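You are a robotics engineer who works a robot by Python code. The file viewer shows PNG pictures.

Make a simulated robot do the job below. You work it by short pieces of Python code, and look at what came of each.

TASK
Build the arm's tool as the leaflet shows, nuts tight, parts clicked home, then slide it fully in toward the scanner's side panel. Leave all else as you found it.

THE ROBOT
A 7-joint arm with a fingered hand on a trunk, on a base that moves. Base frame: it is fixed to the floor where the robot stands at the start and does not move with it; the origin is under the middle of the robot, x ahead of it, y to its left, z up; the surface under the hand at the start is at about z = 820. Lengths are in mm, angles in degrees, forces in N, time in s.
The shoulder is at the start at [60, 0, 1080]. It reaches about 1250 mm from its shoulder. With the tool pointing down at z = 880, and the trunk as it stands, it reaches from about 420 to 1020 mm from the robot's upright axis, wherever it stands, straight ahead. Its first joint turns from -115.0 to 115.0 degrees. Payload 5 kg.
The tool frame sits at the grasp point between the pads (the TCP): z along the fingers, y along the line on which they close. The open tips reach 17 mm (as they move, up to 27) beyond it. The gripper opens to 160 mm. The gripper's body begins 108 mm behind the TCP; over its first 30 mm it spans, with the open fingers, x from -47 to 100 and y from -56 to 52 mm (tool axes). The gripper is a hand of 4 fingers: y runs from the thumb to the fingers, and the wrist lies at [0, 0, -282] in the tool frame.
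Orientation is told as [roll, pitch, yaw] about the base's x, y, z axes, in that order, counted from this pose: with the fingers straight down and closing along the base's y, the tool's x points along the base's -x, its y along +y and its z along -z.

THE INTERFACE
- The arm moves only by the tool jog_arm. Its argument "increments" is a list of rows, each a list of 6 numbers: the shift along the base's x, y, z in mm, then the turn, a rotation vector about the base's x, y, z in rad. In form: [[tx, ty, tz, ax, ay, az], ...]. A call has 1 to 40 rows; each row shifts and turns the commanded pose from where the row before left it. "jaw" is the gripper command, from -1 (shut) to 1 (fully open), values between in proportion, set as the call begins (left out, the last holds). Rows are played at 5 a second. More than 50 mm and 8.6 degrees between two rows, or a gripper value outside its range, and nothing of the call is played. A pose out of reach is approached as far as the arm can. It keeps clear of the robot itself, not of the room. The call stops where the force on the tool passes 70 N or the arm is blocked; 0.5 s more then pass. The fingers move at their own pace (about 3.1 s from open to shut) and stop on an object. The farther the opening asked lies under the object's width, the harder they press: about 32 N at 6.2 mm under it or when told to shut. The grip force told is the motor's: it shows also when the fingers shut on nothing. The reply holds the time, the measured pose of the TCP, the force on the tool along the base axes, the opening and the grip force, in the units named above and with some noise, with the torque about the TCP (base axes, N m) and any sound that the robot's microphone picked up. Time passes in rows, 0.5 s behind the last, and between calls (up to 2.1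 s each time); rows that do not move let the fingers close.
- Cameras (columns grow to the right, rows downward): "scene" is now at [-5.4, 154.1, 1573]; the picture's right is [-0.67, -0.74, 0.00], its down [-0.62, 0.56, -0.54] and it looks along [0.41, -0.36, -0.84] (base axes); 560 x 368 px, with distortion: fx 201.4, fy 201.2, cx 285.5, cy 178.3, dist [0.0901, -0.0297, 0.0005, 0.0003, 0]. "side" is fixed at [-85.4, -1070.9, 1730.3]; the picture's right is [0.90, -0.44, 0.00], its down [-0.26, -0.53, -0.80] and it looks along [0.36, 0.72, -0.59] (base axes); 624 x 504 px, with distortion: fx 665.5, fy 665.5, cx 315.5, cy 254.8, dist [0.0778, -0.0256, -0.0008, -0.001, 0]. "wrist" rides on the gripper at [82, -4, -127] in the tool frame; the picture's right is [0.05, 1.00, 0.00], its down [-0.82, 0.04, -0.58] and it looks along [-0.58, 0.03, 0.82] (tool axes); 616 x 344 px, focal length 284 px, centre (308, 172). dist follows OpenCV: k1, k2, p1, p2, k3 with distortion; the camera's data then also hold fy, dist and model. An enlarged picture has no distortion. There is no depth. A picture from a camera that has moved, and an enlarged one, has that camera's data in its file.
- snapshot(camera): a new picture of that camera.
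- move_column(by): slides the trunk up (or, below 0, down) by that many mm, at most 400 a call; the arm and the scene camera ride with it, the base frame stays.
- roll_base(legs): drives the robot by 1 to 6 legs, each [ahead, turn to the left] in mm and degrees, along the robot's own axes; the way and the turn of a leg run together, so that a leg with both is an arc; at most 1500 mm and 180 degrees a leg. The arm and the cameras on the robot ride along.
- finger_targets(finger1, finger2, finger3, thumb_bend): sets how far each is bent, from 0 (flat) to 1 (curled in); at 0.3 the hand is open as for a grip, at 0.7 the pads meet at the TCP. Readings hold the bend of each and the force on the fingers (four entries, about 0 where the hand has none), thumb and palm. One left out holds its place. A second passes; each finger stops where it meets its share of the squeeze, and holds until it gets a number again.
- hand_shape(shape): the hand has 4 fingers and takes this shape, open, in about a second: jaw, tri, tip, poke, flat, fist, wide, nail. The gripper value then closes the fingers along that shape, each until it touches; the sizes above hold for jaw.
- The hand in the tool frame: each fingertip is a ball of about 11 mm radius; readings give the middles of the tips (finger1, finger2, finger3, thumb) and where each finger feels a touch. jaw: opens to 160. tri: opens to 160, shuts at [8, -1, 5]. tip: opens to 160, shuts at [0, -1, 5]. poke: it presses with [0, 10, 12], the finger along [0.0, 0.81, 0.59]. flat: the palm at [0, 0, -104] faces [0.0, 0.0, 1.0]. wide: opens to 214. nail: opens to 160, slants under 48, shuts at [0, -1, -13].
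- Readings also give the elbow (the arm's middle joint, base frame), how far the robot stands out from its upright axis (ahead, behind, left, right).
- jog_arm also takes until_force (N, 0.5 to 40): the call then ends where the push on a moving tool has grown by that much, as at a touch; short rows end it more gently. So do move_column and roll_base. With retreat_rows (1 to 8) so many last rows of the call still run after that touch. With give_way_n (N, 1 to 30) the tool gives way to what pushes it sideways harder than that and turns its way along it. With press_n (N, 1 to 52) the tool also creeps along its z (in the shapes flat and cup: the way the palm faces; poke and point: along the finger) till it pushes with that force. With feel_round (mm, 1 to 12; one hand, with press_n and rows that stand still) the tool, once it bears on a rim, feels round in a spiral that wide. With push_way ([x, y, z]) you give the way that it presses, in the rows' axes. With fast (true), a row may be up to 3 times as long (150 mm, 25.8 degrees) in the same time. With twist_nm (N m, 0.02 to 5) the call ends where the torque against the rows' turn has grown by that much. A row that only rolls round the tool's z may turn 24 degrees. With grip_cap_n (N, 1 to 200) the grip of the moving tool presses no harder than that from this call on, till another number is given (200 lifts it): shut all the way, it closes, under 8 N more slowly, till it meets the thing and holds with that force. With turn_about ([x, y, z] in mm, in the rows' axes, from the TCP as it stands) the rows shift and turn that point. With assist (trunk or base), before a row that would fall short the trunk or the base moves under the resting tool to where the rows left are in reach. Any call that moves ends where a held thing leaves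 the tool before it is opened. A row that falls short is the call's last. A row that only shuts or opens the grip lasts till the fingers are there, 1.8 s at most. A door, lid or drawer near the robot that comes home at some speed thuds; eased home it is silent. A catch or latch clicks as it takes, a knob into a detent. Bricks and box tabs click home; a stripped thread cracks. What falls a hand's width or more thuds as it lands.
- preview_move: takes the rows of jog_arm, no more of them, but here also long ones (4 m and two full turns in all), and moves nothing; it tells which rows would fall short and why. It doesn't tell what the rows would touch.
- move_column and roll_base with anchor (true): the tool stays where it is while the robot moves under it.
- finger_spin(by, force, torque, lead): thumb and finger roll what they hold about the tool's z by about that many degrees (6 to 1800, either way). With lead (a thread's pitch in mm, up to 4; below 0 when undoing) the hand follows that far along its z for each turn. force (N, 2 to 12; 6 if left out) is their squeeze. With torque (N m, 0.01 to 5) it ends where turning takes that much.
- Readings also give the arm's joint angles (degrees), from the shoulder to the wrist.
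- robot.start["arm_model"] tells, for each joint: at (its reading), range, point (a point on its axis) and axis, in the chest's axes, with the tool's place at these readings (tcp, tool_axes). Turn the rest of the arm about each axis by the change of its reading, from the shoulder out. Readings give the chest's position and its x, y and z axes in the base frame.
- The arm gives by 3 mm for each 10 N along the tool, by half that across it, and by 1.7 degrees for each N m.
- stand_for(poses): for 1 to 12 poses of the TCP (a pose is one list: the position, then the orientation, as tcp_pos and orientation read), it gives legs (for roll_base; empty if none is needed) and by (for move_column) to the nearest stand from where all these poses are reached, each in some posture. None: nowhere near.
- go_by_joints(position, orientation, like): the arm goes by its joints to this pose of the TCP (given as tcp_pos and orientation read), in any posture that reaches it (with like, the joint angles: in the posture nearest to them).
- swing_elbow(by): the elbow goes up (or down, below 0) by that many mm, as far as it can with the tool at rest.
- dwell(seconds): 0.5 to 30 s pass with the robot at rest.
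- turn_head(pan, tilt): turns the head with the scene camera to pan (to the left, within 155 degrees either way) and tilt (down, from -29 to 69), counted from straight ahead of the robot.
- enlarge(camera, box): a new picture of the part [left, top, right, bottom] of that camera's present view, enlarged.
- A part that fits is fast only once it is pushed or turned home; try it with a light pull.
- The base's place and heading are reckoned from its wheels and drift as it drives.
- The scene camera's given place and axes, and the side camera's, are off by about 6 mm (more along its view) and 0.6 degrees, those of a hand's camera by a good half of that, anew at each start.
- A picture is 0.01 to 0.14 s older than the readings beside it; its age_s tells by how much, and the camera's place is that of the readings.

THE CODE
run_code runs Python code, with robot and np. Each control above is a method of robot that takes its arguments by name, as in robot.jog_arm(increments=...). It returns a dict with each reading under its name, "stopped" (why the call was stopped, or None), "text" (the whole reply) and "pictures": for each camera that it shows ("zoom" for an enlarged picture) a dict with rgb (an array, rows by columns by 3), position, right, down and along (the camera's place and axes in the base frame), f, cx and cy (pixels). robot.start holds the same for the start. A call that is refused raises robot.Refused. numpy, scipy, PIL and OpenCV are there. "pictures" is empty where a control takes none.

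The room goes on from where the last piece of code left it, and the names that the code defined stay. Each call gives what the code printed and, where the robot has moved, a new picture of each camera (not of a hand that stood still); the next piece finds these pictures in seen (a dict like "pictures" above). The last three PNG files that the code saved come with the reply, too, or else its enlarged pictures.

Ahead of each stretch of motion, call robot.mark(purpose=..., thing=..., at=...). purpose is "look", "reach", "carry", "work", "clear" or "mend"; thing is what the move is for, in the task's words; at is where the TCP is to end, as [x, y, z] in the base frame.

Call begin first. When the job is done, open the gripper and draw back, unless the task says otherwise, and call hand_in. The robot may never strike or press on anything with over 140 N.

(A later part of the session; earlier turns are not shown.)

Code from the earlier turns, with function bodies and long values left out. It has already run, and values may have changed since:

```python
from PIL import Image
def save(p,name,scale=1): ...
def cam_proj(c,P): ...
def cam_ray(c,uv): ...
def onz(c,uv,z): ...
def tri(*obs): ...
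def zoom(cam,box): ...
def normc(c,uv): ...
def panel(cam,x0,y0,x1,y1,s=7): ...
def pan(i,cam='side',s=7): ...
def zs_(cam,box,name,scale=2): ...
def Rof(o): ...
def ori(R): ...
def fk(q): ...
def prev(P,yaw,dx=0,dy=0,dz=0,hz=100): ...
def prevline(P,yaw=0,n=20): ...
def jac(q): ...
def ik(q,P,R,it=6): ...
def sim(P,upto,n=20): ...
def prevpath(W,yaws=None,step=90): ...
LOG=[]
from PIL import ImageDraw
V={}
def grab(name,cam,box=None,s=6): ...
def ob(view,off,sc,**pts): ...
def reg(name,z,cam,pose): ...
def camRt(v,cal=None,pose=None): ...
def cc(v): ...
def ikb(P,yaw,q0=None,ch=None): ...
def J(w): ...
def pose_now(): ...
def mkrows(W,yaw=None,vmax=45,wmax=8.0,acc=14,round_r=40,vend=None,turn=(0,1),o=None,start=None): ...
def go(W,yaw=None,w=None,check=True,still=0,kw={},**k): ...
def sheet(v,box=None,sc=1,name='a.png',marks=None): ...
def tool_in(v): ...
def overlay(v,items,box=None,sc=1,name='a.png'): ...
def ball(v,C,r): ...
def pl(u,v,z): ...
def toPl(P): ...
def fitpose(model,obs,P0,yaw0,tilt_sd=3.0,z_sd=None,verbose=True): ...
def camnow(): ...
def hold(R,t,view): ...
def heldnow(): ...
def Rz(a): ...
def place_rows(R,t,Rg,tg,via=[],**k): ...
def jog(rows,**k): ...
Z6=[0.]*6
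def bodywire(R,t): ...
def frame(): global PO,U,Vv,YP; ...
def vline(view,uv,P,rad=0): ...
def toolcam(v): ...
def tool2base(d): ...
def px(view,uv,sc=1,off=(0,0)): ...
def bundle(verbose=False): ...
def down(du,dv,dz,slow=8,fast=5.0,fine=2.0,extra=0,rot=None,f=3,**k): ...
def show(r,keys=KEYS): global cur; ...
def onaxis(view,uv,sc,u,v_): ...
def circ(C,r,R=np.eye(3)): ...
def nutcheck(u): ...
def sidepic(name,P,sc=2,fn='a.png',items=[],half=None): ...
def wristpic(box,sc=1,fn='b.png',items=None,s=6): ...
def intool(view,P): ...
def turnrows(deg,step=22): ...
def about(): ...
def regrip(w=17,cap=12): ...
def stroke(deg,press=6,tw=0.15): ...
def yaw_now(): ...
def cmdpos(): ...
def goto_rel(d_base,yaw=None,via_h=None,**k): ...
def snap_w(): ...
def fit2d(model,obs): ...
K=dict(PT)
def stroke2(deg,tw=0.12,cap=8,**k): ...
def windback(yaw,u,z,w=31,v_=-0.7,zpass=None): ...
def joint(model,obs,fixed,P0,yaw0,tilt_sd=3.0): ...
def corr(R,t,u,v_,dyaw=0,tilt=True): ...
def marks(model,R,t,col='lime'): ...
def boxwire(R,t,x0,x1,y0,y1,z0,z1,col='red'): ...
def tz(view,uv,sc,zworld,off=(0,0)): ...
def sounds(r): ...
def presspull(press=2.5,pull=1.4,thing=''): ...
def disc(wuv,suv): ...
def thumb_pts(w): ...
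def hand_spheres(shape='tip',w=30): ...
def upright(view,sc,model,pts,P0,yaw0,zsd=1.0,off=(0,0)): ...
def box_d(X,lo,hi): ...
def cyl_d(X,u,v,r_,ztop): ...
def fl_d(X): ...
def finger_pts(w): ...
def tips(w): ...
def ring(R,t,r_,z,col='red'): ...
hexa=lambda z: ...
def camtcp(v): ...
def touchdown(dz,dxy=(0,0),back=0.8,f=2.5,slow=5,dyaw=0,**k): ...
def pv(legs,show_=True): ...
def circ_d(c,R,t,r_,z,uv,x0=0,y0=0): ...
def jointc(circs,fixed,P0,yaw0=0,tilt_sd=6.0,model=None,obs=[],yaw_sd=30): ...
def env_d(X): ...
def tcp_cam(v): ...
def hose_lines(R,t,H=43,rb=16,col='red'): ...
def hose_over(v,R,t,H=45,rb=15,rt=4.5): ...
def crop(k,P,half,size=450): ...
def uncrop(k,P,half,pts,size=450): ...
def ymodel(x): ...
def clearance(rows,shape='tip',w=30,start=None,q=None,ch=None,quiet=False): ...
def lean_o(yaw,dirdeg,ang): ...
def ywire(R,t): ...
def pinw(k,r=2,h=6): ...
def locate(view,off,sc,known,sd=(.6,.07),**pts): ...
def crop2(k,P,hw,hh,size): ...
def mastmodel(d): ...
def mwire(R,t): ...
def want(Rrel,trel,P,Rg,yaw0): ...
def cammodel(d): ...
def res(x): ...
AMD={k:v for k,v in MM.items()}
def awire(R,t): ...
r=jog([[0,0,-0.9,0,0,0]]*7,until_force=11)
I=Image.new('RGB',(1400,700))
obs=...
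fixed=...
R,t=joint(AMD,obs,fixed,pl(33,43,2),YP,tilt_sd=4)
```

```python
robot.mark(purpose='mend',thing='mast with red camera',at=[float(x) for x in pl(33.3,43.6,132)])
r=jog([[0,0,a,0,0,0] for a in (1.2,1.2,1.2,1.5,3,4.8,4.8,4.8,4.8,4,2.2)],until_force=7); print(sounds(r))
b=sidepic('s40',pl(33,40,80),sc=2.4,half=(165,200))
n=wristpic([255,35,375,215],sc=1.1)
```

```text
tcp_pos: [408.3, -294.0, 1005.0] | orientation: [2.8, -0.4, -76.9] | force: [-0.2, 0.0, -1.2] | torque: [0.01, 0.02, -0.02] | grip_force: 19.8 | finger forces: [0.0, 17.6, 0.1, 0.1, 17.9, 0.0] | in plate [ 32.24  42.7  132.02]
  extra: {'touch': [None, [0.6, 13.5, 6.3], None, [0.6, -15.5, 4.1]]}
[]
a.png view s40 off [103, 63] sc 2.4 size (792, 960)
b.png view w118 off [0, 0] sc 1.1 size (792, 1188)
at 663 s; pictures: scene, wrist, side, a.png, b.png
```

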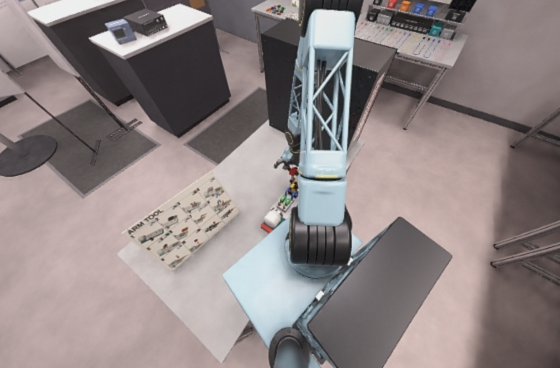

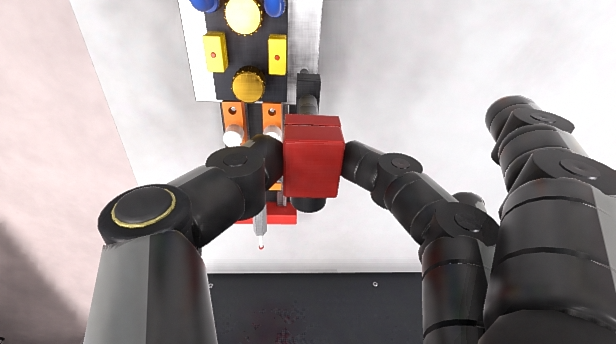

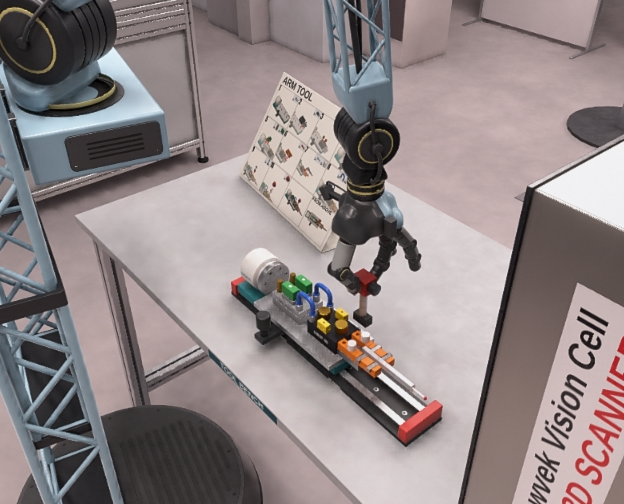

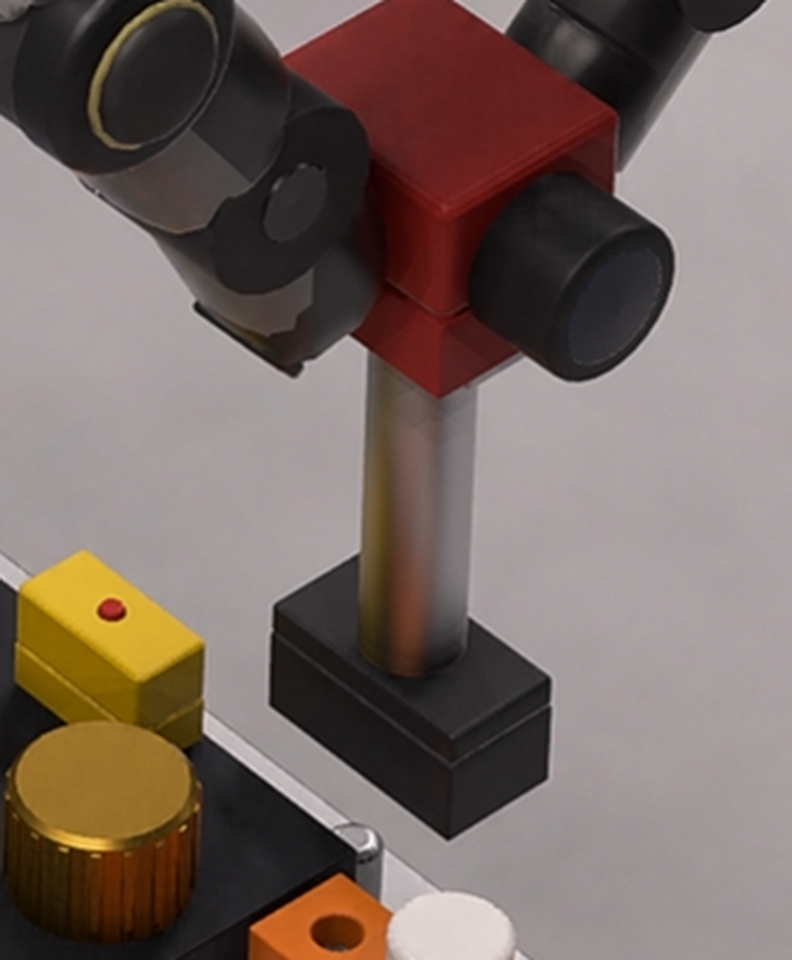

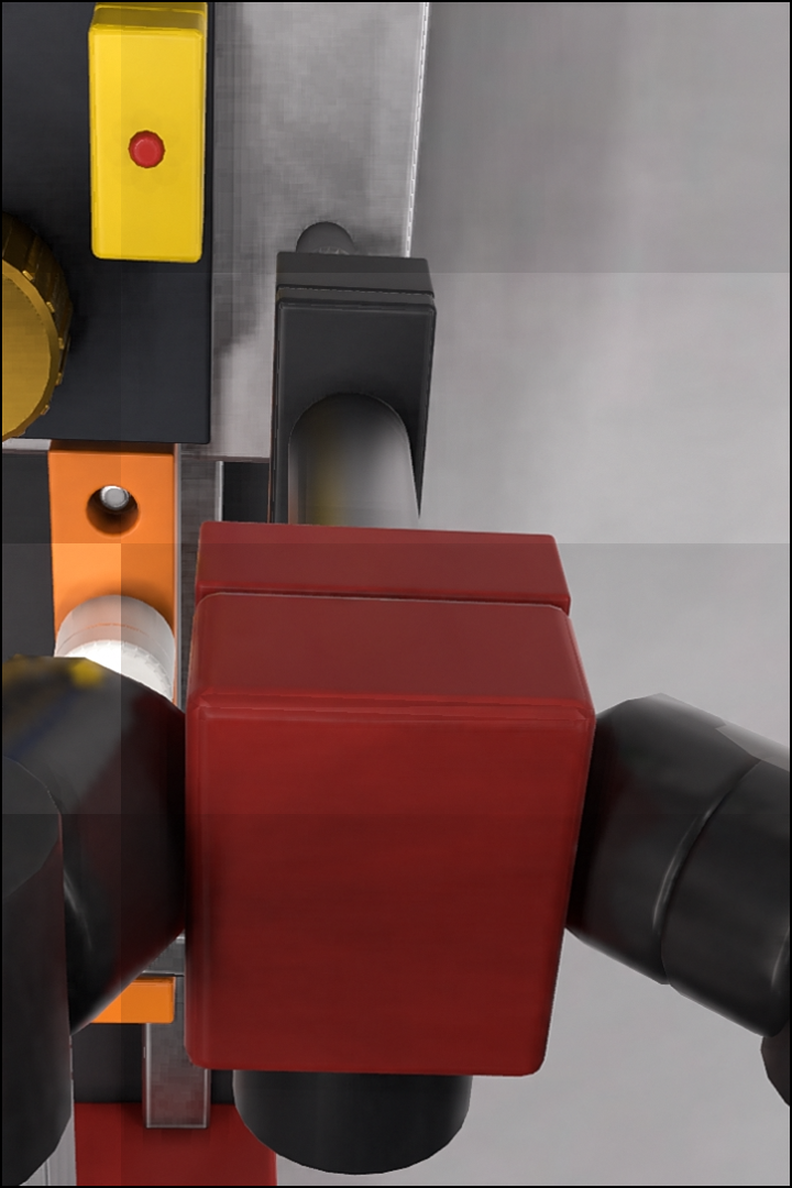

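```python
WOB={'brN':(278,253),'brF':(427,260),'trN':(279,301),'trF':(435,307),'cbrN':(202,523),'cbrF':(553,536),'ctrN':(195,701),'ctrF':(590,714),'ctfN':(189,1064),'ctfF':(541,1071)}
obs=[('w118',(0,0),1.1,WOB),
('s40',(103,63),2.4,{'ctfF':(617,113),'ctfN':(447,208),'cbfN':(439,398),'tfF':(551,679),'tfN':(454,737),'trN':(274,604),'bfF':(547,777),'bfN':(450,839),'brN':(271,704)})]
fixed=[('w118',(0,0),1.1,{'ledF':(146,150),'q_cFF':(210,442),'q_dF':(114,496),'yF_tfN':(92,257),'yF_tfF':(201,261)}),('s40',(103,63),2.4,{'ledF':(111,606)})]
R,t=joint(AMD,obs,fixed,pl(33,45,32),YP,tilt_sd=4); print('top',toPl(t+R@[0,0,95]))
du,dv,rv,ab=corr(R,t,33.12,44.0,dyaw=0.45); print(du,dv,np.degrees(rv))
```

```text
in plate [32.46 45.54 33.05] dyaw 0.30 tilt [ 0.16 -1.2 ] sd [0.11 0.13 0.14 0.09 0.09 0.18] cam [ 0.87  0.5  -0.62]
 res {'s40:ctfN': [-0.4, 1.5], 's40:tfF': [1.0, -1.2]}
top [ 32.27  43.55 128.03]
0.6581136502649514 -1.5364577361603793 [-0.16  1.2   0.15]
at 663 s; pictures: none, as the robot has not moved
```

```python
robot.mark(purpose='mend',thing='mast with red camera',at=[float(x) for x in pl(33.1,43.2,101)])
c=du*U+dv*Vv
rows=[[c[0]/3,c[1]/3,-4.5,*(rv/3)]]*3+[[0,0,-3,0,0,0]]+[[0,0,-1.8,0,0,0]]*8
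r=jog(rows,until_force=3,turn_about=ab); print(sounds(r))
b=sidepic('s41',pl(33,40,65),sc=2.4,half=(165,200))
n=wristpic([255,45,375,215],sc=1.1)
```

```text
tcp_pos: [410.5, -295.0, 975.7] | orientation: [1.5, -0.6, -76.9] | force: [0.4, 0.5, -1.0] | torque: [0.0, 0.04, 0.0] | grip_force: 20.2 | finger forces: [0.1, 17.7, 0.1, 0.1, 18.0, 0.0] | in plate [ 33.71  44.62 102.72]
  extra: {'touch': [None, [-0.2, 14.0, 5.3], None, [-0.6, -16.5, 3.8]]}
[]
a.png view s41 off [106, 65] sc 2.4 size (792, 960)
b.png view w119 off [0, 0] sc 1.1 size (792, 1122)
at 666 s; pictures: scene, wrist, side, a.png, b.png
```

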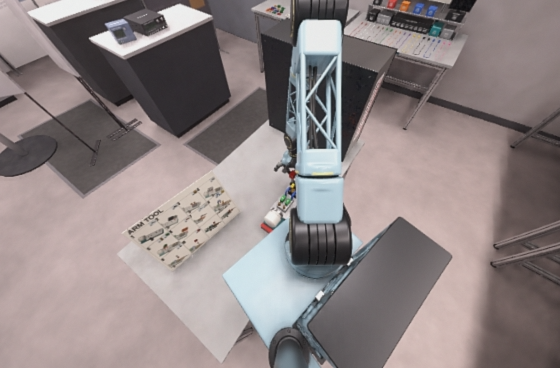

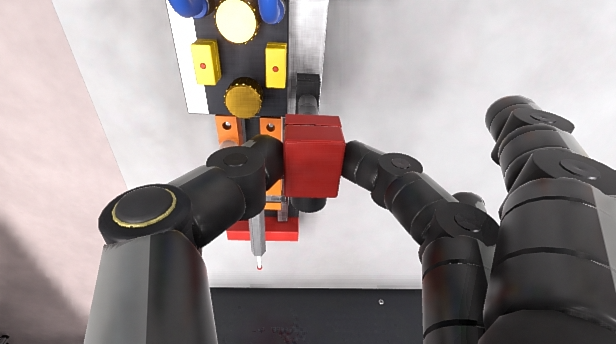

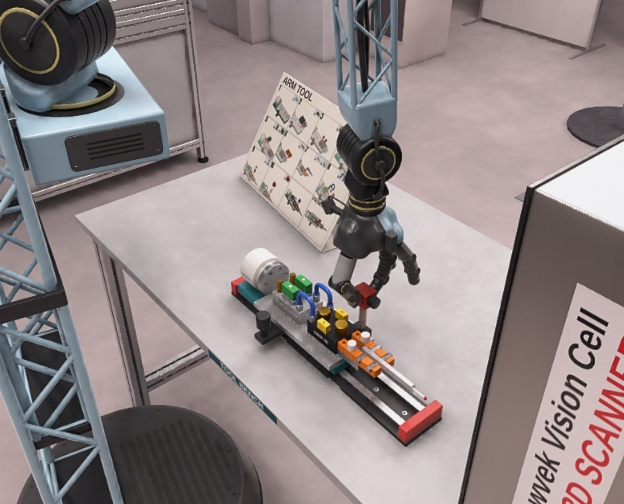

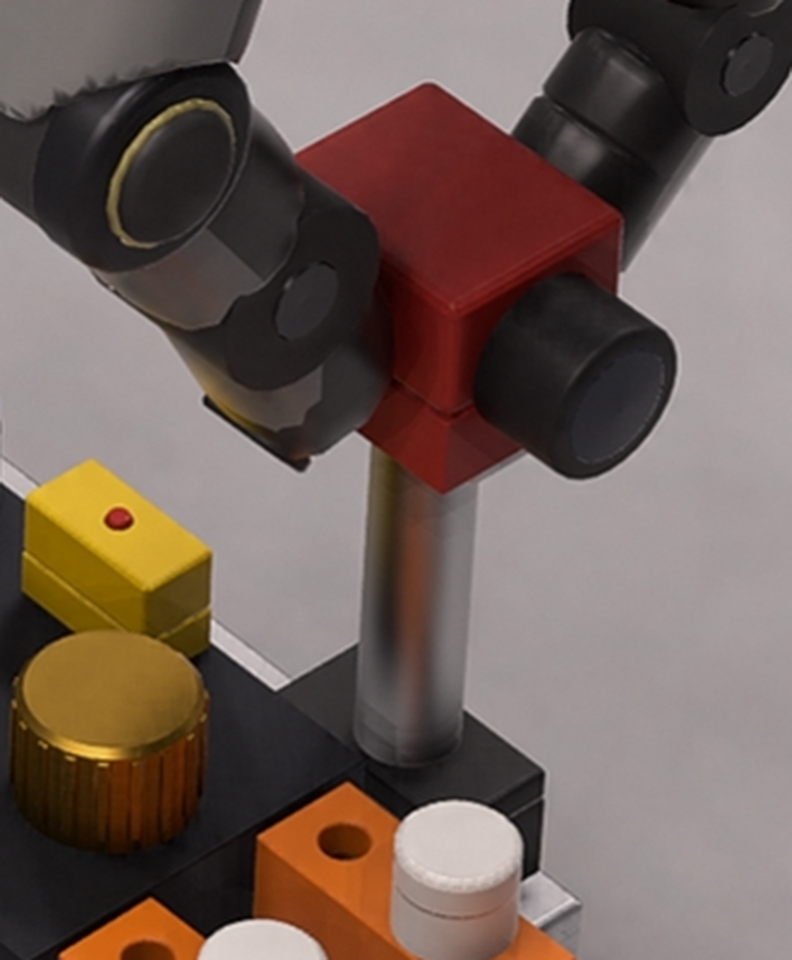

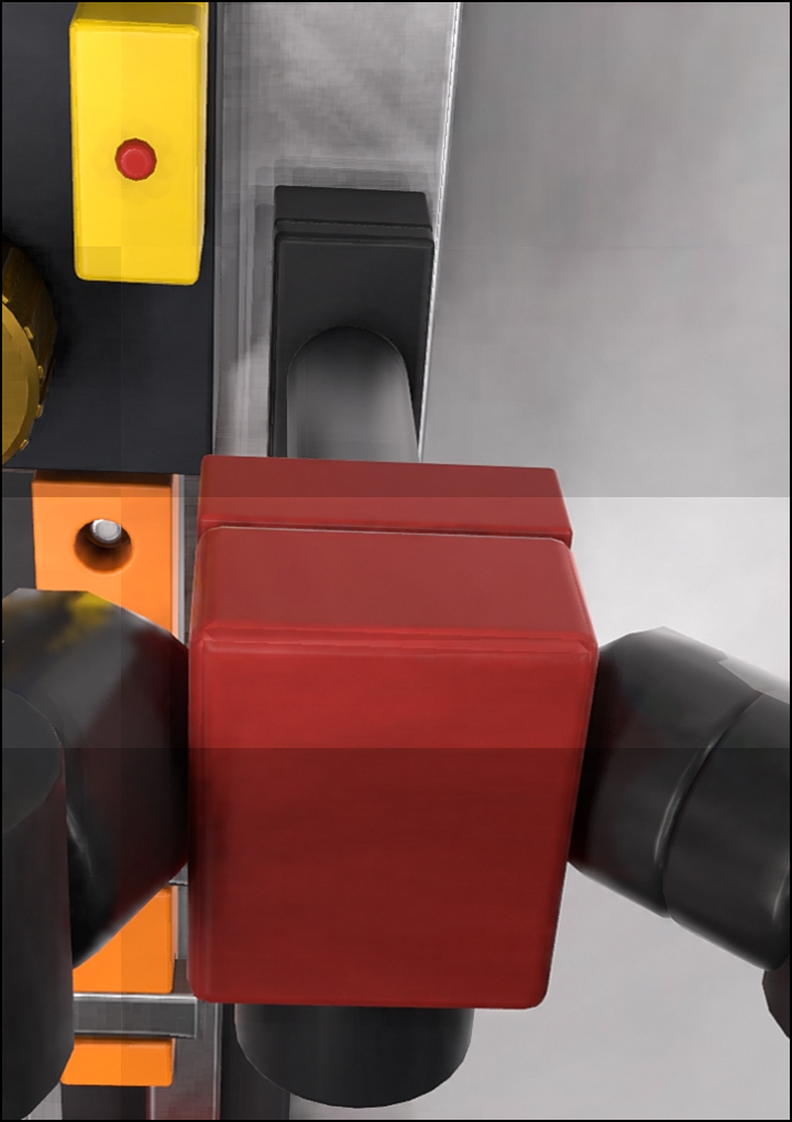

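```python
obs=[('w119',(0,0),1.1,{'brN':(276,186),'brF':(425,193),'trN':(277,234),'trF':(433,240),'cbrN':(203,457),'cbrF':(555,469),'ctrN':(197,635),'ctrF':(592,647),'ctfN':(191,998),'ctfF':(542,1004)}),
('s41',(106,65),2.4,{'ctrF':(430,83),'ctfF':(623,216),'ctfN':(456,310),'cbfN':(443,494),'tfF':(544,770),'bfF':(539,869)})]
fixed=[('w119',(0,0),1.1,{'ledF':(135,160),'q_cFF':(211,473),'q_dF':(105,530),'yF_tfN':(78,278),'yF_tfF':(198,283)}),('s41',(106,65),2.4,{'ledF':(118,515)})]
R,t=joint(AMD,obs,fixed,pl(33,44,3),YP,tilt_sd=4); top=toPl(t+R@[0,0,95]); print('top',top)
```

```text
in plate [33.07 44.15  2.69] dyaw 0.36 tilt [-0.02  0.21] sd [0.13 0.15 0.14 0.11 0.1  0.18] cam [ 1.86 -0.09 -0.75]
 res {'w119:ctfN': [4.2, -0.2]}
top [33.12 44.49 97.69]
at 666 s; pictures: none, as the robot has not moved
```

```python
robot.mark(purpose='mend',thing='mast with red camera',at=[float(x) for x in pl(33.5,44.3,99)])
c=-0.25*Vv
r=jog([[c[0],c[1],-1.2,0,0,0]]+[[0,0,-1.2,0,0,0]]*8,until_force=13); print(sounds(r))
b=sidepic('s42',pl(33,40,65),sc=2.4,half=(165,200))
n=wristpic([255,45,375,215],sc=1.1)
```

```text
tcp_pos: [409.6, -294.1, 972.7] | orientation: [1.5, -0.6, -76.9] | force: [-0.6, 1.0, 1.8] | torque: [-0.03, -0.01, -0.01] | grip_force: 19.6 | finger forces: [0.0, 18.5, 0.1, 0.0, 18.6, 0.1] | in plate [32.63 43.94 99.72]
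STOPPED: stopped in row 7: the force on the tool changed by as much as was asked; the commanded pos
  extra: {'touch': [None, [0.6, 14.0, 5.0], None, [0.3, -15.7, 4.0]]}
[]
a.png view s42 off [106, 65] sc 2.4 size (792, 960)
b.png view w120 off [0, 0] sc 1.1 size (792, 1122)
at 667 s; pictures: scene, wrist, side, a.png, b.png
```

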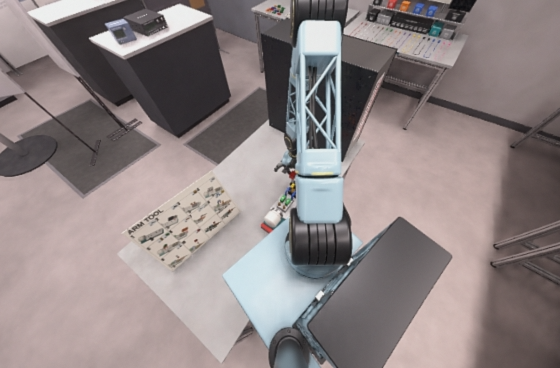

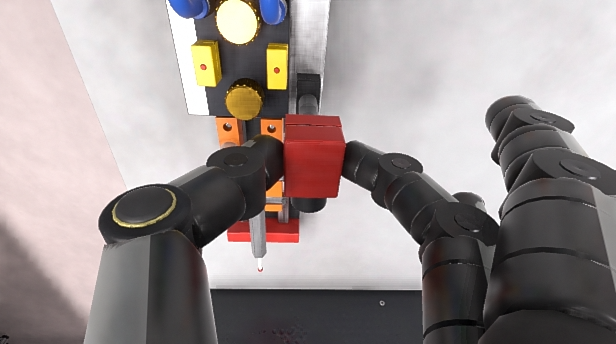

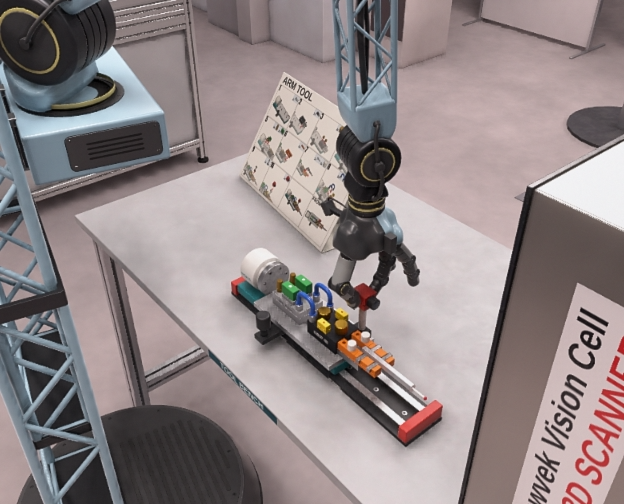

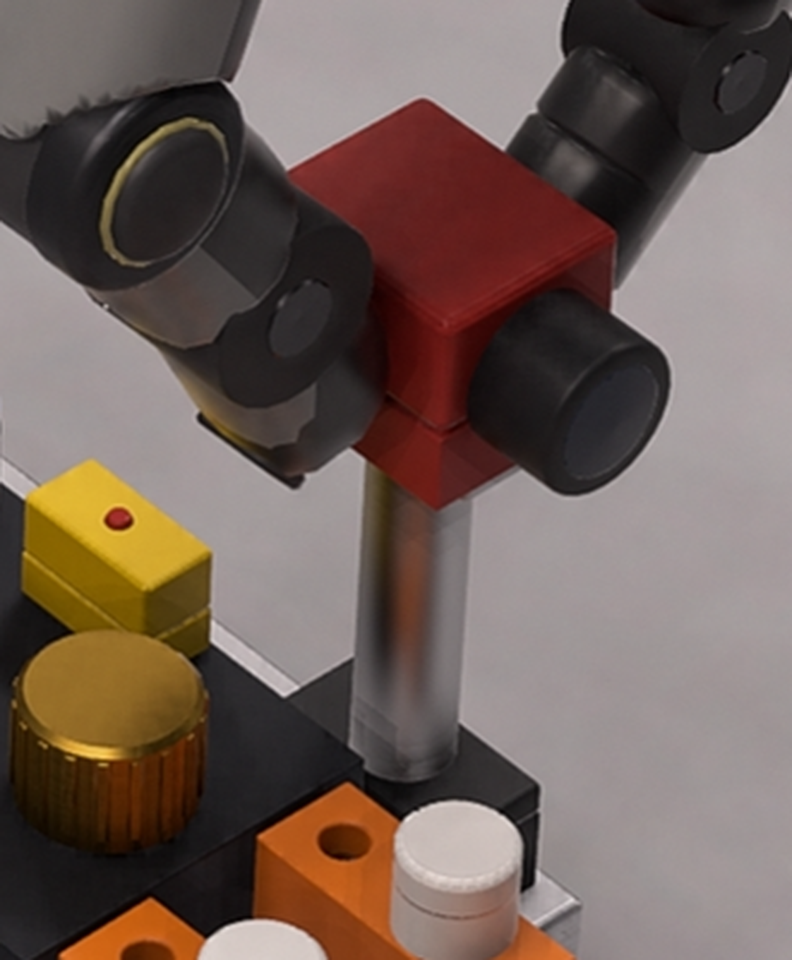

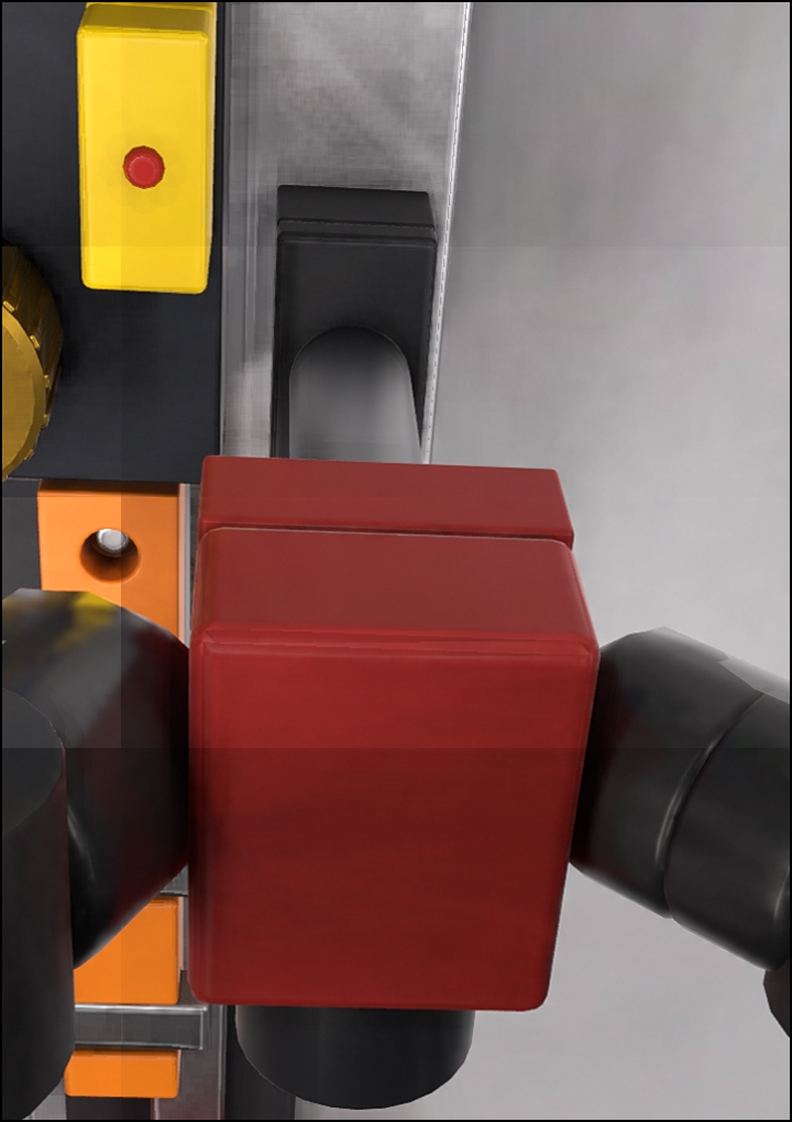

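```python
def hclear(u,v,z,w,roll=0,pitch=0,yaw=YP,verbose=False):
    C,rad,nf=tips(w); X=np.array([toPl(a) for a in C@Rof([roll,pitch,yaw]).T+pl(u,v,z)])
    D={'box':box_d(X,(15.5,29.2,77.6),(51,58.8,106.6)),'lens':box_d(X,(51,33,84),(65,55,106)),'plate':box_d(X,(17.8,36.3,73.4),(48.6,51.7,77.6)),
       'nut':cyl_d(X,24,-0.3,12.4,46.4),'sens':box_d(X,(-11,15.8,29),(13.2,27.8,47)),'body':box_d(X,(-39,-29,0),(41,29,29.7)),'or':box_d(X,(42,8,0),(130,25,33)),'cap':cyl_d(X,70,16.5,8,51),'col':cyl_d(X,33.2,44,7,75)}
    return {k:(round(float((d-rad)[:nf].min()),1),round(float((d-rad)[nf:].min()),1)) for k,d in D.items()}
for roll in (1.5,4):
  for z,w in ((99,36),(85,36),(75,36),(68,34),(64,34),(64,26),(64,20),(60,26),(60,20),(56,20),(52,20),(62,11),(58,11),(54,11),(50,11)):
    d=hclear(33.2,44.8,z,w,roll); print(roll,z,w,{k:d[k] for k in ('box','plate','nut','sens','body','col')})
C,rad,nf=tips(26.5); p_,R_=pose_now(); p_=pl(32.9,44.2,99.3)
X=C@R_.T+p_; c=cc('s42'); I=overlay('s42',[],box=[106,65,436,465],sc=2.4,name=None); d=ImageDraw.Draw(I)
for x_,r_ in zip(X,rad):
    q=(cam_proj(c,x_)[0]-[106,65])*2.4; rr=r_*c['f']/((x_-c['position'])@c['along'])*2.4
    if r_>5: d.ellipse([q[0]-rr,q[1]-rr,q[0]+rr,q[1]+rr],outline='lime')
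I.save('a.png')
```

```text
1.5 99 36 {'box': (1.4, 1.8), 'plate': (14.6, 14.8), 'nut': (65.4, 35.6), 'sens': (56.1, 38.7), 'body': (66.0, 52.0), 'col': (16.8, 17.0)}
1.5 85 36 {'box': (1.4, 1.8), 'plate': (8.7, 9.1), 'nut': (57.6, 21.7), 'sens': (47.2, 26.2), 'body': (54.8, 38.0), 'col': (9.9, 10.3)}
1.5 75 36 {'box': (3.5, 3.3), 'plate': (8.8, 9.1), 'nut': (53.3, 11.8), 'sens': (42.1, 18.0), 'body': (47.4, 28.0), 'col': (9.2, 9.6)}
1.5 68 34 {'box': (6.2, 6.3), 'plate': (10.2, 10.0), 'nut': (50.1, 5.3), 'sens': (38.6, 13.1), 'body': (42.0, 21.0), 'col': (8.2, 8.6)}
1.5 64 34 {'box': (8.3, 7.3), 'plate': (12.4, 12.0), 'nut': (49.1, 1.5), 'sens': (37.4, 10.7), 'body': (39.6, 17.0), 'col': (8.2, 8.6)}
1.5 64 26 {'box': (5.0, 3.8), 'plate': (9.0, 8.7), 'nut': (45.2, 3.4), 'sens': (34.0, 10.8), 'body': (36.4, 17.1), 'col': (4.2, 4.6)}
1.5 64 20 {'box': (2.6, 1.2), 'plate': (6.4, 6.4), 'nut': (42.3, 5.1), 'sens': (31.4, 10.8), 'body': (34.0, 17.2), 'col': (1.2, 1.6)}
1.5 60 26 {'box': (7.2, 5.8), 'plate': (11.0, 10.4), 'nut': (44.4, 0.3), 'sens': (33.1, 8.9), 'body': (34.0, 13.1), 'col': (4.2, 4.6)}
1.5 60 20 {'box': (4.9, 3.5), 'plate': (8.8, 7.7), 'nut': (41.5, 2.4), 'sens': (30.5, 8.9), 'body': (31.5, 13.2), 'col': (1.2, 1.6)}
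1.5 56 20 {'box': (6.8, 5.9), 'plate': (10.6, 9.3), 'nut': (41.0, 0.3), 'sens': (29.9, 7.6), 'body': (29.3, 9.2), 'col': (1.2, 1.6)}
1.5 52 20 {'box': (8.4, 7.4), 'plate': (12.9, 11.4), 'nut': (40.8, -0.8), 'sens': (29.7, 7.0), 'body': (27.3, 5.2), 'col': (1.2, 1.6)}
1.5 62 11 {'box': (0.4, -1.0), 'plate': (4.2, 3.0), 'nut': (37.5, 7.0), 'sens': (27.1, 9.8), 'body': (29.2, 15.3), 'col': (-3.3, -2.9)}
1.5 58 11 {'box': (2.3, 1.5), 'plate': (6.0, 4.6), 'nut': (36.8, 5.0), 'sens': (26.3, 8.2), 'body': (26.6, 11.3), 'col': (-3.3, -2.9)}
1.5 54 11 {'box': (4.1, 3.2), 'plate': (8.4, 6.8), 'nut': (36.4, 3.7), 'sens': (25.9, 7.2), 'body': (24.3, 7.3), 'col': (-3.3, -2.9)}
1.5 50 11 {'box': (5.8, 4.4), 'plate': (10.3, 9.5), 'nut': (36.4, 2.0), 'sens': (25.8, 7.0), 'body': (22.3, 3.3), 'col': (-3.3, -2.9)}
4 99 36 {'box': (1.6, 1.6), 'plate': (15.5, 13.8), 'nut': (66.3, 34.3), 'sens': (57.1, 37.5), 'body': (67.1, 50.7), 'col': (17.8, 16.0)}
4 85 36 {'box': (1.6, 1.6), 'plate': (9.1, 8.8), 'nut': (58.3, 20.4), 'sens': (48.0, 25.1), 'body': (55.8, 36.7), 'col': (10.4, 9.8)}
4 75 36 {'box': (3.1, 3.7), 'plate': (8.8, 9.1), 'nut': (53.9, 10.5), 'sens': (42.8, 17.0), 'body': (48.4, 26.7), 'col': (9.4, 9.4)}
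4 68 34 {'box': (5.5, 6.8), 'plate': (9.9, 10.4), 'nut': (50.5, 4.1), 'sens': (39.1, 12.3), 'body': (42.9, 19.8), 'col': (8.4, 8.4)}
4 64 34 {'box': (7.6, 8.1), 'plate': (11.9, 12.5), 'nut': (49.5, 0.5), 'sens': (37.9, 10.0), 'body': (40.4, 15.8), 'col': (8.4, 8.4)}
4 64 26 {'box': (4.2, 4.6), 'plate': (8.5, 9.2), 'nut': (45.6, 2.6), 'sens': (34.4, 10.2), 'body': (37.1, 16.0), 'col': (4.4, 4.4)}
4 64 20 {'box': (1.8, 2.1), 'plate': (5.9, 6.9), 'nut': (42.7, 4.5), 'sens': (31.8, 10.3), 'body': (34.7, 16.2), 'col': (1.4, 1.4)}
4 60 26 {'box': (6.2, 6.8), 'plate': (10.4, 11.0), 'nut': (44.8, -0.3), 'sens': (33.4, 8.4), 'body': (34.7, 12.0), 'col': (4.4, 4.4)}
4 60 20 {'box': (4.0, 4.5), 'plate': (8.1, 8.4), 'nut': (41.8, 2.0), 'sens': (30.8, 8.5), 'body': (32.2, 12.2), 'col': (1.4, 1.4)}
4 56 20 {'box': (5.6, 7.1), 'plate': (9.8, 10.1), 'nut': (41.3, 0.1), 'sens': (30.1, 7.4), 'body': (29.9, 8.2), 'col': (1.4, 1.4)}
4 52 20 {'box': (7.2, 8.6), 'plate': (11.9, 12.4), 'nut': (41.0, -0.7), 'sens': (29.9, 7.0), 'body': (27.9, 4.2), 'col': (1.4, 1.4)}
4 62 11 {'box': (-0.5, -0.0), 'plate': (3.6, 3.6), 'nut': (37.8, 6.7), 'sens': (27.5, 9.5), 'body': (29.8, 14.6), 'col': (-3.0, -3.1)}
4 58 11 {'box': (1.3, 2.6), 'plate': (5.3, 5.3), 'nut': (37.1, 4.9), 'sens': (26.6, 8.0), 'body': (27.2, 10.6), 'col': (-3.0, -3.1)}
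4 54 11 {'box': (3.0, 4.3), 'plate': (7.5, 7.7), 'nut': (36.7, 3.7), 'sens': (26.1, 7.1), 'body': (24.8, 6.6), 'col': (-3.0, -3.1)}
4 50 11 {'box': (4.5, 5.7), 'plate': (9.3, 10.5), 'nut': (36.6, 1.1), 'sens': (26.0, 7.0), 'body': (22.8, 2.6), 'col': (-3.0, -3.1)}
at 667 s; pictures: a.png
```

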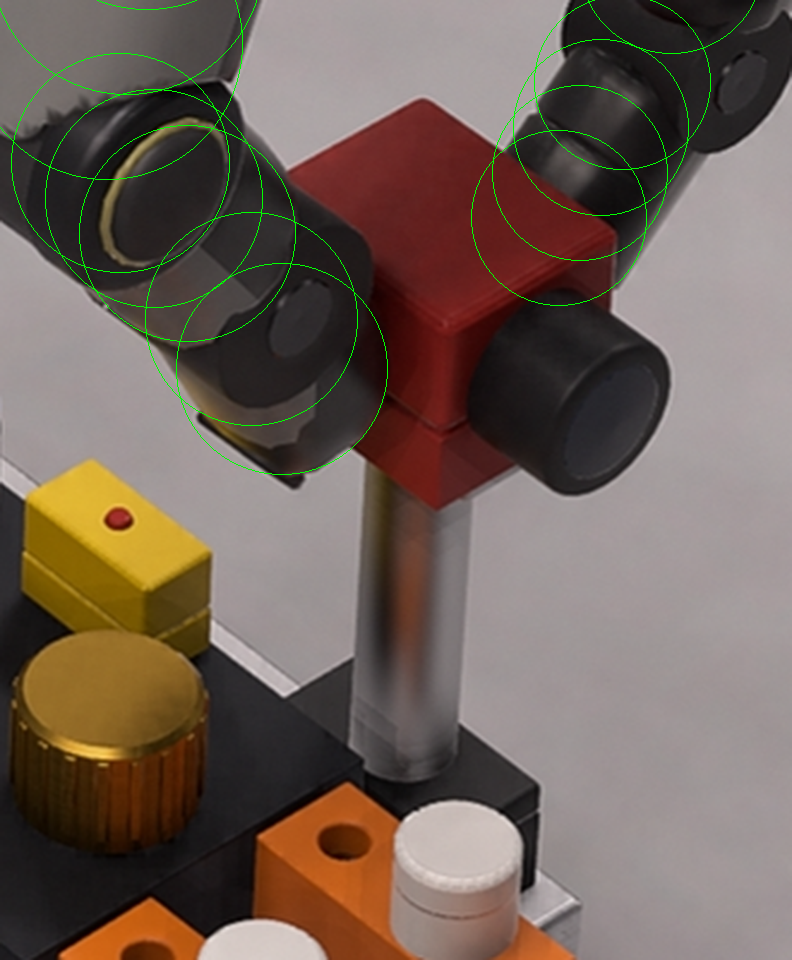

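```python
obs=[('w120',(0,0),1.1,{'brN':(279,186),'brF':(428,192),'trN':(280,234),'trF':(437,240),'cbrN':(204,457),'cbrF':(556,470),'ctrN':(198,636),'ctrF':(593,649),'ctfN':(192,999),'ctfF':(543,1006)}),
('s42',(106,65),2.4,{'ctrF':(423,99),'ctfF':(615,232),'ctfN':(448,326),'cbfN':(437,510),'tfF':(539,784),'bfF':(534,883)})]
fixed=[('w120',(0,0),1.1,{'ledF':(143,168),'q_cFF':(220,483),'q_dF':(112,541),'yF_tfN':(85,287),'yF_tfF':(206,292)}),('s42',(106,65),2.4,{'ledF':(118,515)})]
R,t=joint(AMD,obs,fixed,pl(33,44,0),YP,tilt_sd=4); print('top',toPl(t+R@[0,0,95]))
a=intool('w120',pl(33.1,44,95)); b_=intool('w120',pl(33.1,44,51.5)); print('box centre in tool',a,'column at pinch height in tool',b_)
R_=pose_now()[1]; D=R_@(b_-np.array([0,-1.0,4.5])); print('move',D,D@U,D@Vv)
```

```text
in plate [32.9  43.55  0.54] dyaw 0.35 tilt [0.07 0.04] sd [0.13 0.15 0.14 0.11 0.1  0.18] cam [ 0.77 -1.07 -1.29]
 res {}
top [33.03 43.59 95.54]
box centre in tool [ 0.31 -0.44  4.55] column at pinch height in tool [ 0.69 -1.57 48.03]
move [  0.5    0.36 -43.53] -0.23883578516258266 0.5647641738518376
at 667 s; pictures: none, as the robot has not moved
```

```python
robot.mark(purpose='mend',thing='mast',at=[float(x) for x in pl(32.7,44.5,56)])
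r=jog([[0,0,0.6,0,0,0],Z6]+[[D[0]/7,D[1]/7,-32/7,0,0,0]]*7,jaw=J(37),until_force=3)
if not r['stopped']:
    r=jog([[0,0,-1,0,0,0]]+[[0,0,-10.5/3,0,0,0]]*3,jaw=J(20),until_force=3)
print(r['gripper_width'],r['fingertips'],r.get('touch'))
b=sidepic('s43',pl(33,40,65),sc=2.4,half=(165,200))
n=wristpic([255,75,385,255],sc=1.0)
```

```text
tcp_pos: [411.0, -294.1, 940.4] | orientation: [1.5, -0.5, -76.9] | force: [0.2, 0.0, 0.6] | torque: [-0.01, 0.03, -0.02] | grip_force: 0.2 | finger forces: [0.0, 0.0, 0.0, 0.0, 0.0, 0.0] | in plate [32.95 45.31 67.42]
tcp_pos: [410.7, -293.1, 928.4] | orientation: [1.5, -0.5, -76.9] | force: [0.7, 0.5, 0.8] | torque: [0.0, 0.04, 0.0] | grip_force: 0.1 | finger forces: [0.1, 0.0, 0.0, 0.1, 0.1, 0.1] | in plate [31.91 45.24 55.42]
20.8 [[30.0, 125.7, -16.1], [0.1, 19.8, 5.6], [-30.0, 122.1, -11.9], [-0.4, -22.5, 3.4]] None
a.png view s43 off [106, 65] sc 2.4 size (792, 960)
b.png view w121 off [0, 0] sc 1.0 size (780, 1080)
at 672 s; pictures: scene, wrist, side, a.png, b.png
```

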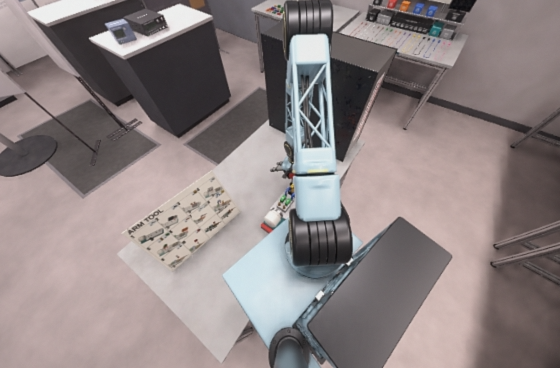

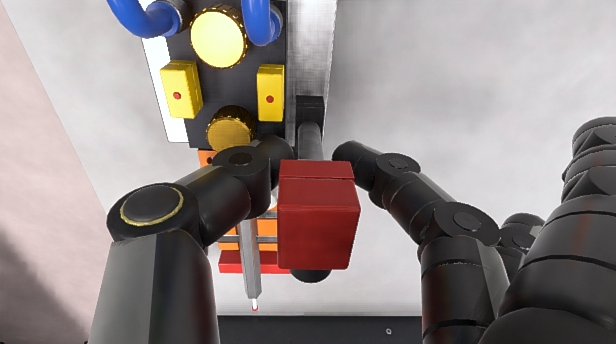

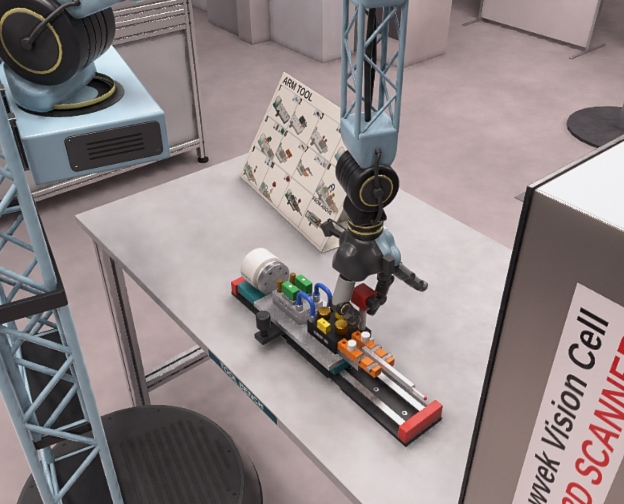

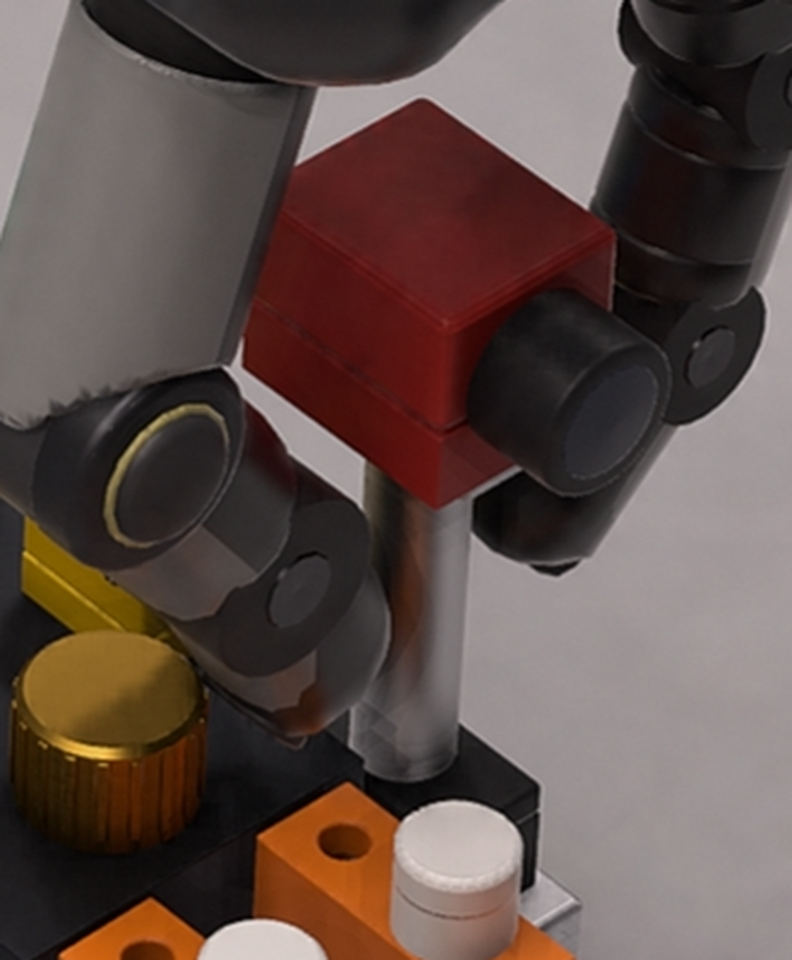

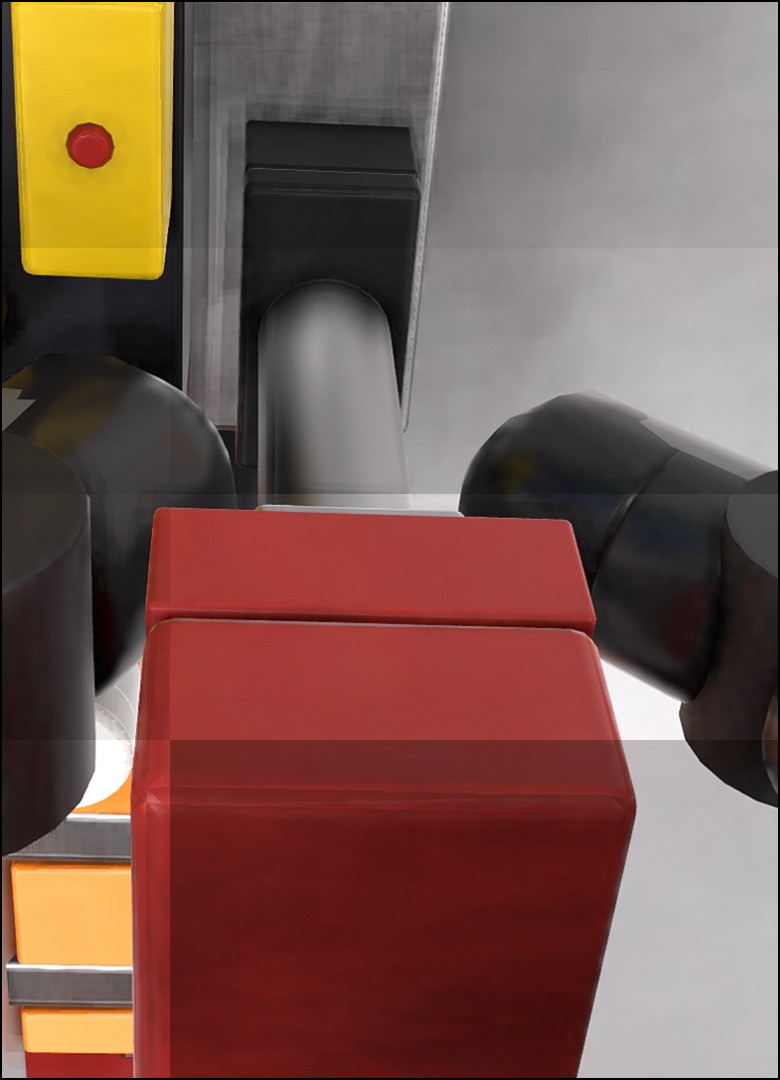

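```python
Kk={k:t+R@np.array(v) for k,v in AMD.items()}; Kk.update({k:K[k] for k in ('ledF','yF_tfN','yF_tfF')})
locate('w121',(0,0),1.0,Kk,sd=(2,.2),brN=(248,121),brF=(409,128),trN=(246,185),trF=(419,192),cbrN=(156,509),cbrF=(569,521),ctrN=(145,801),ctrF=(630,806),ledF=(90,148),yF_tfN=(24,272),yF_tfF=(160,277))
b_=intool('w121',t+R@[0,0,51]); print('column in tool',b_)
```

```text
cam fix [ 1.73  0.37 -0.15 -0.08  0.06  0.09] res {'brN': [-1.8, -0.5], 'brF': [-1.0, -1.2], 'trN': [-0.7, -0.4], 'trF': [1.2, -0.9], 'cbrN': [1.5, 2.7], 'cbrF': [-0.2, 1.7], 'ctrN': [-3.0, -3.5], 'ctrF': [2.1, 0.1], 'ledF': [-0.7, 1.0], 'yF_tfN': [1.1, 0.4], 'yF_tfF': [1.3, 0.8]}
column in tool [-0.25 -1.35  3.42]
at 672 s; pictures: none, as the robot has not moved
```

```python
robot.mark(purpose='mend',thing='mast',at=[float(x) for x in pl(32.7,44,54)])
c=-0.8*Vv+0.2*U
r=jog([[c[0],c[1],0,0,0,0]]+[Z6]*3,jaw=-1,grip_cap_n=20); print(r['gripper_width'],r['fingertips'],sounds(r))
if r['grip_force']>8:
    r=jog([[0,0,-1.2,0,0,0]]*6,until_force=12); print(sounds(r))
b=sidepic('s44',pl(33,40,65),sc=2.4,half=(165,200))
n=wristpic([255,75,385,255],sc=1.0)
```

```text
tcp_pos: [410.0, -294.9, 927.6] | orientation: [1.5, -0.6, -76.9] | force: [-0.2, 0.2, 0.5] | torque: [0.0, -0.01, -0.01] | grip_force: 19.7 | finger forces: [0.0, 17.7, 0.1, 0.1, 17.8, 0.0] | in plate [33.5  44.15 54.62]
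  extra: {'mean force': [-0.15, -0.41, 0.36], 'touch': [None, [0.6, 7.0, 5.0], None, [1.0, -6.8, 3.3]]}
10.8 [[28.9, 99.9, 2.3], [0.6, 14.2, 4.9], [-29.9, 105.2, -0.3], [0.4, -16.1, 3.5]] []
tcp_pos: [408.2, -295.9, 925.9] | orientation: [1.5, -0.6, -76.9] | force: [-0.1, -0.2, 3.8] | torque: [0.01, -0.03, 0.02] | grip_force: 20.2 | finger forces: [0.0, 19.1, 0.1, 0.0, 19.8, 0.1] | in plate [34.07 42.17 52.92]
STOPPED: stopped in row 6: the force on the tool changed by as much as was asked; the commanded pos
  extra: {'touch': [None, [0.8, 7.3, 4.9], None, [0.8, -6.8, 4.1]], 'heard': 'snap'}
['heard: snap']
a.png view s44 off [106, 65] sc 2.4 size (792, 960)
b.png view w122 off [0, 0] sc 1.0 size (780, 1080)
at 675 s; pictures: scene, wrist, side, a.png, b.png
```

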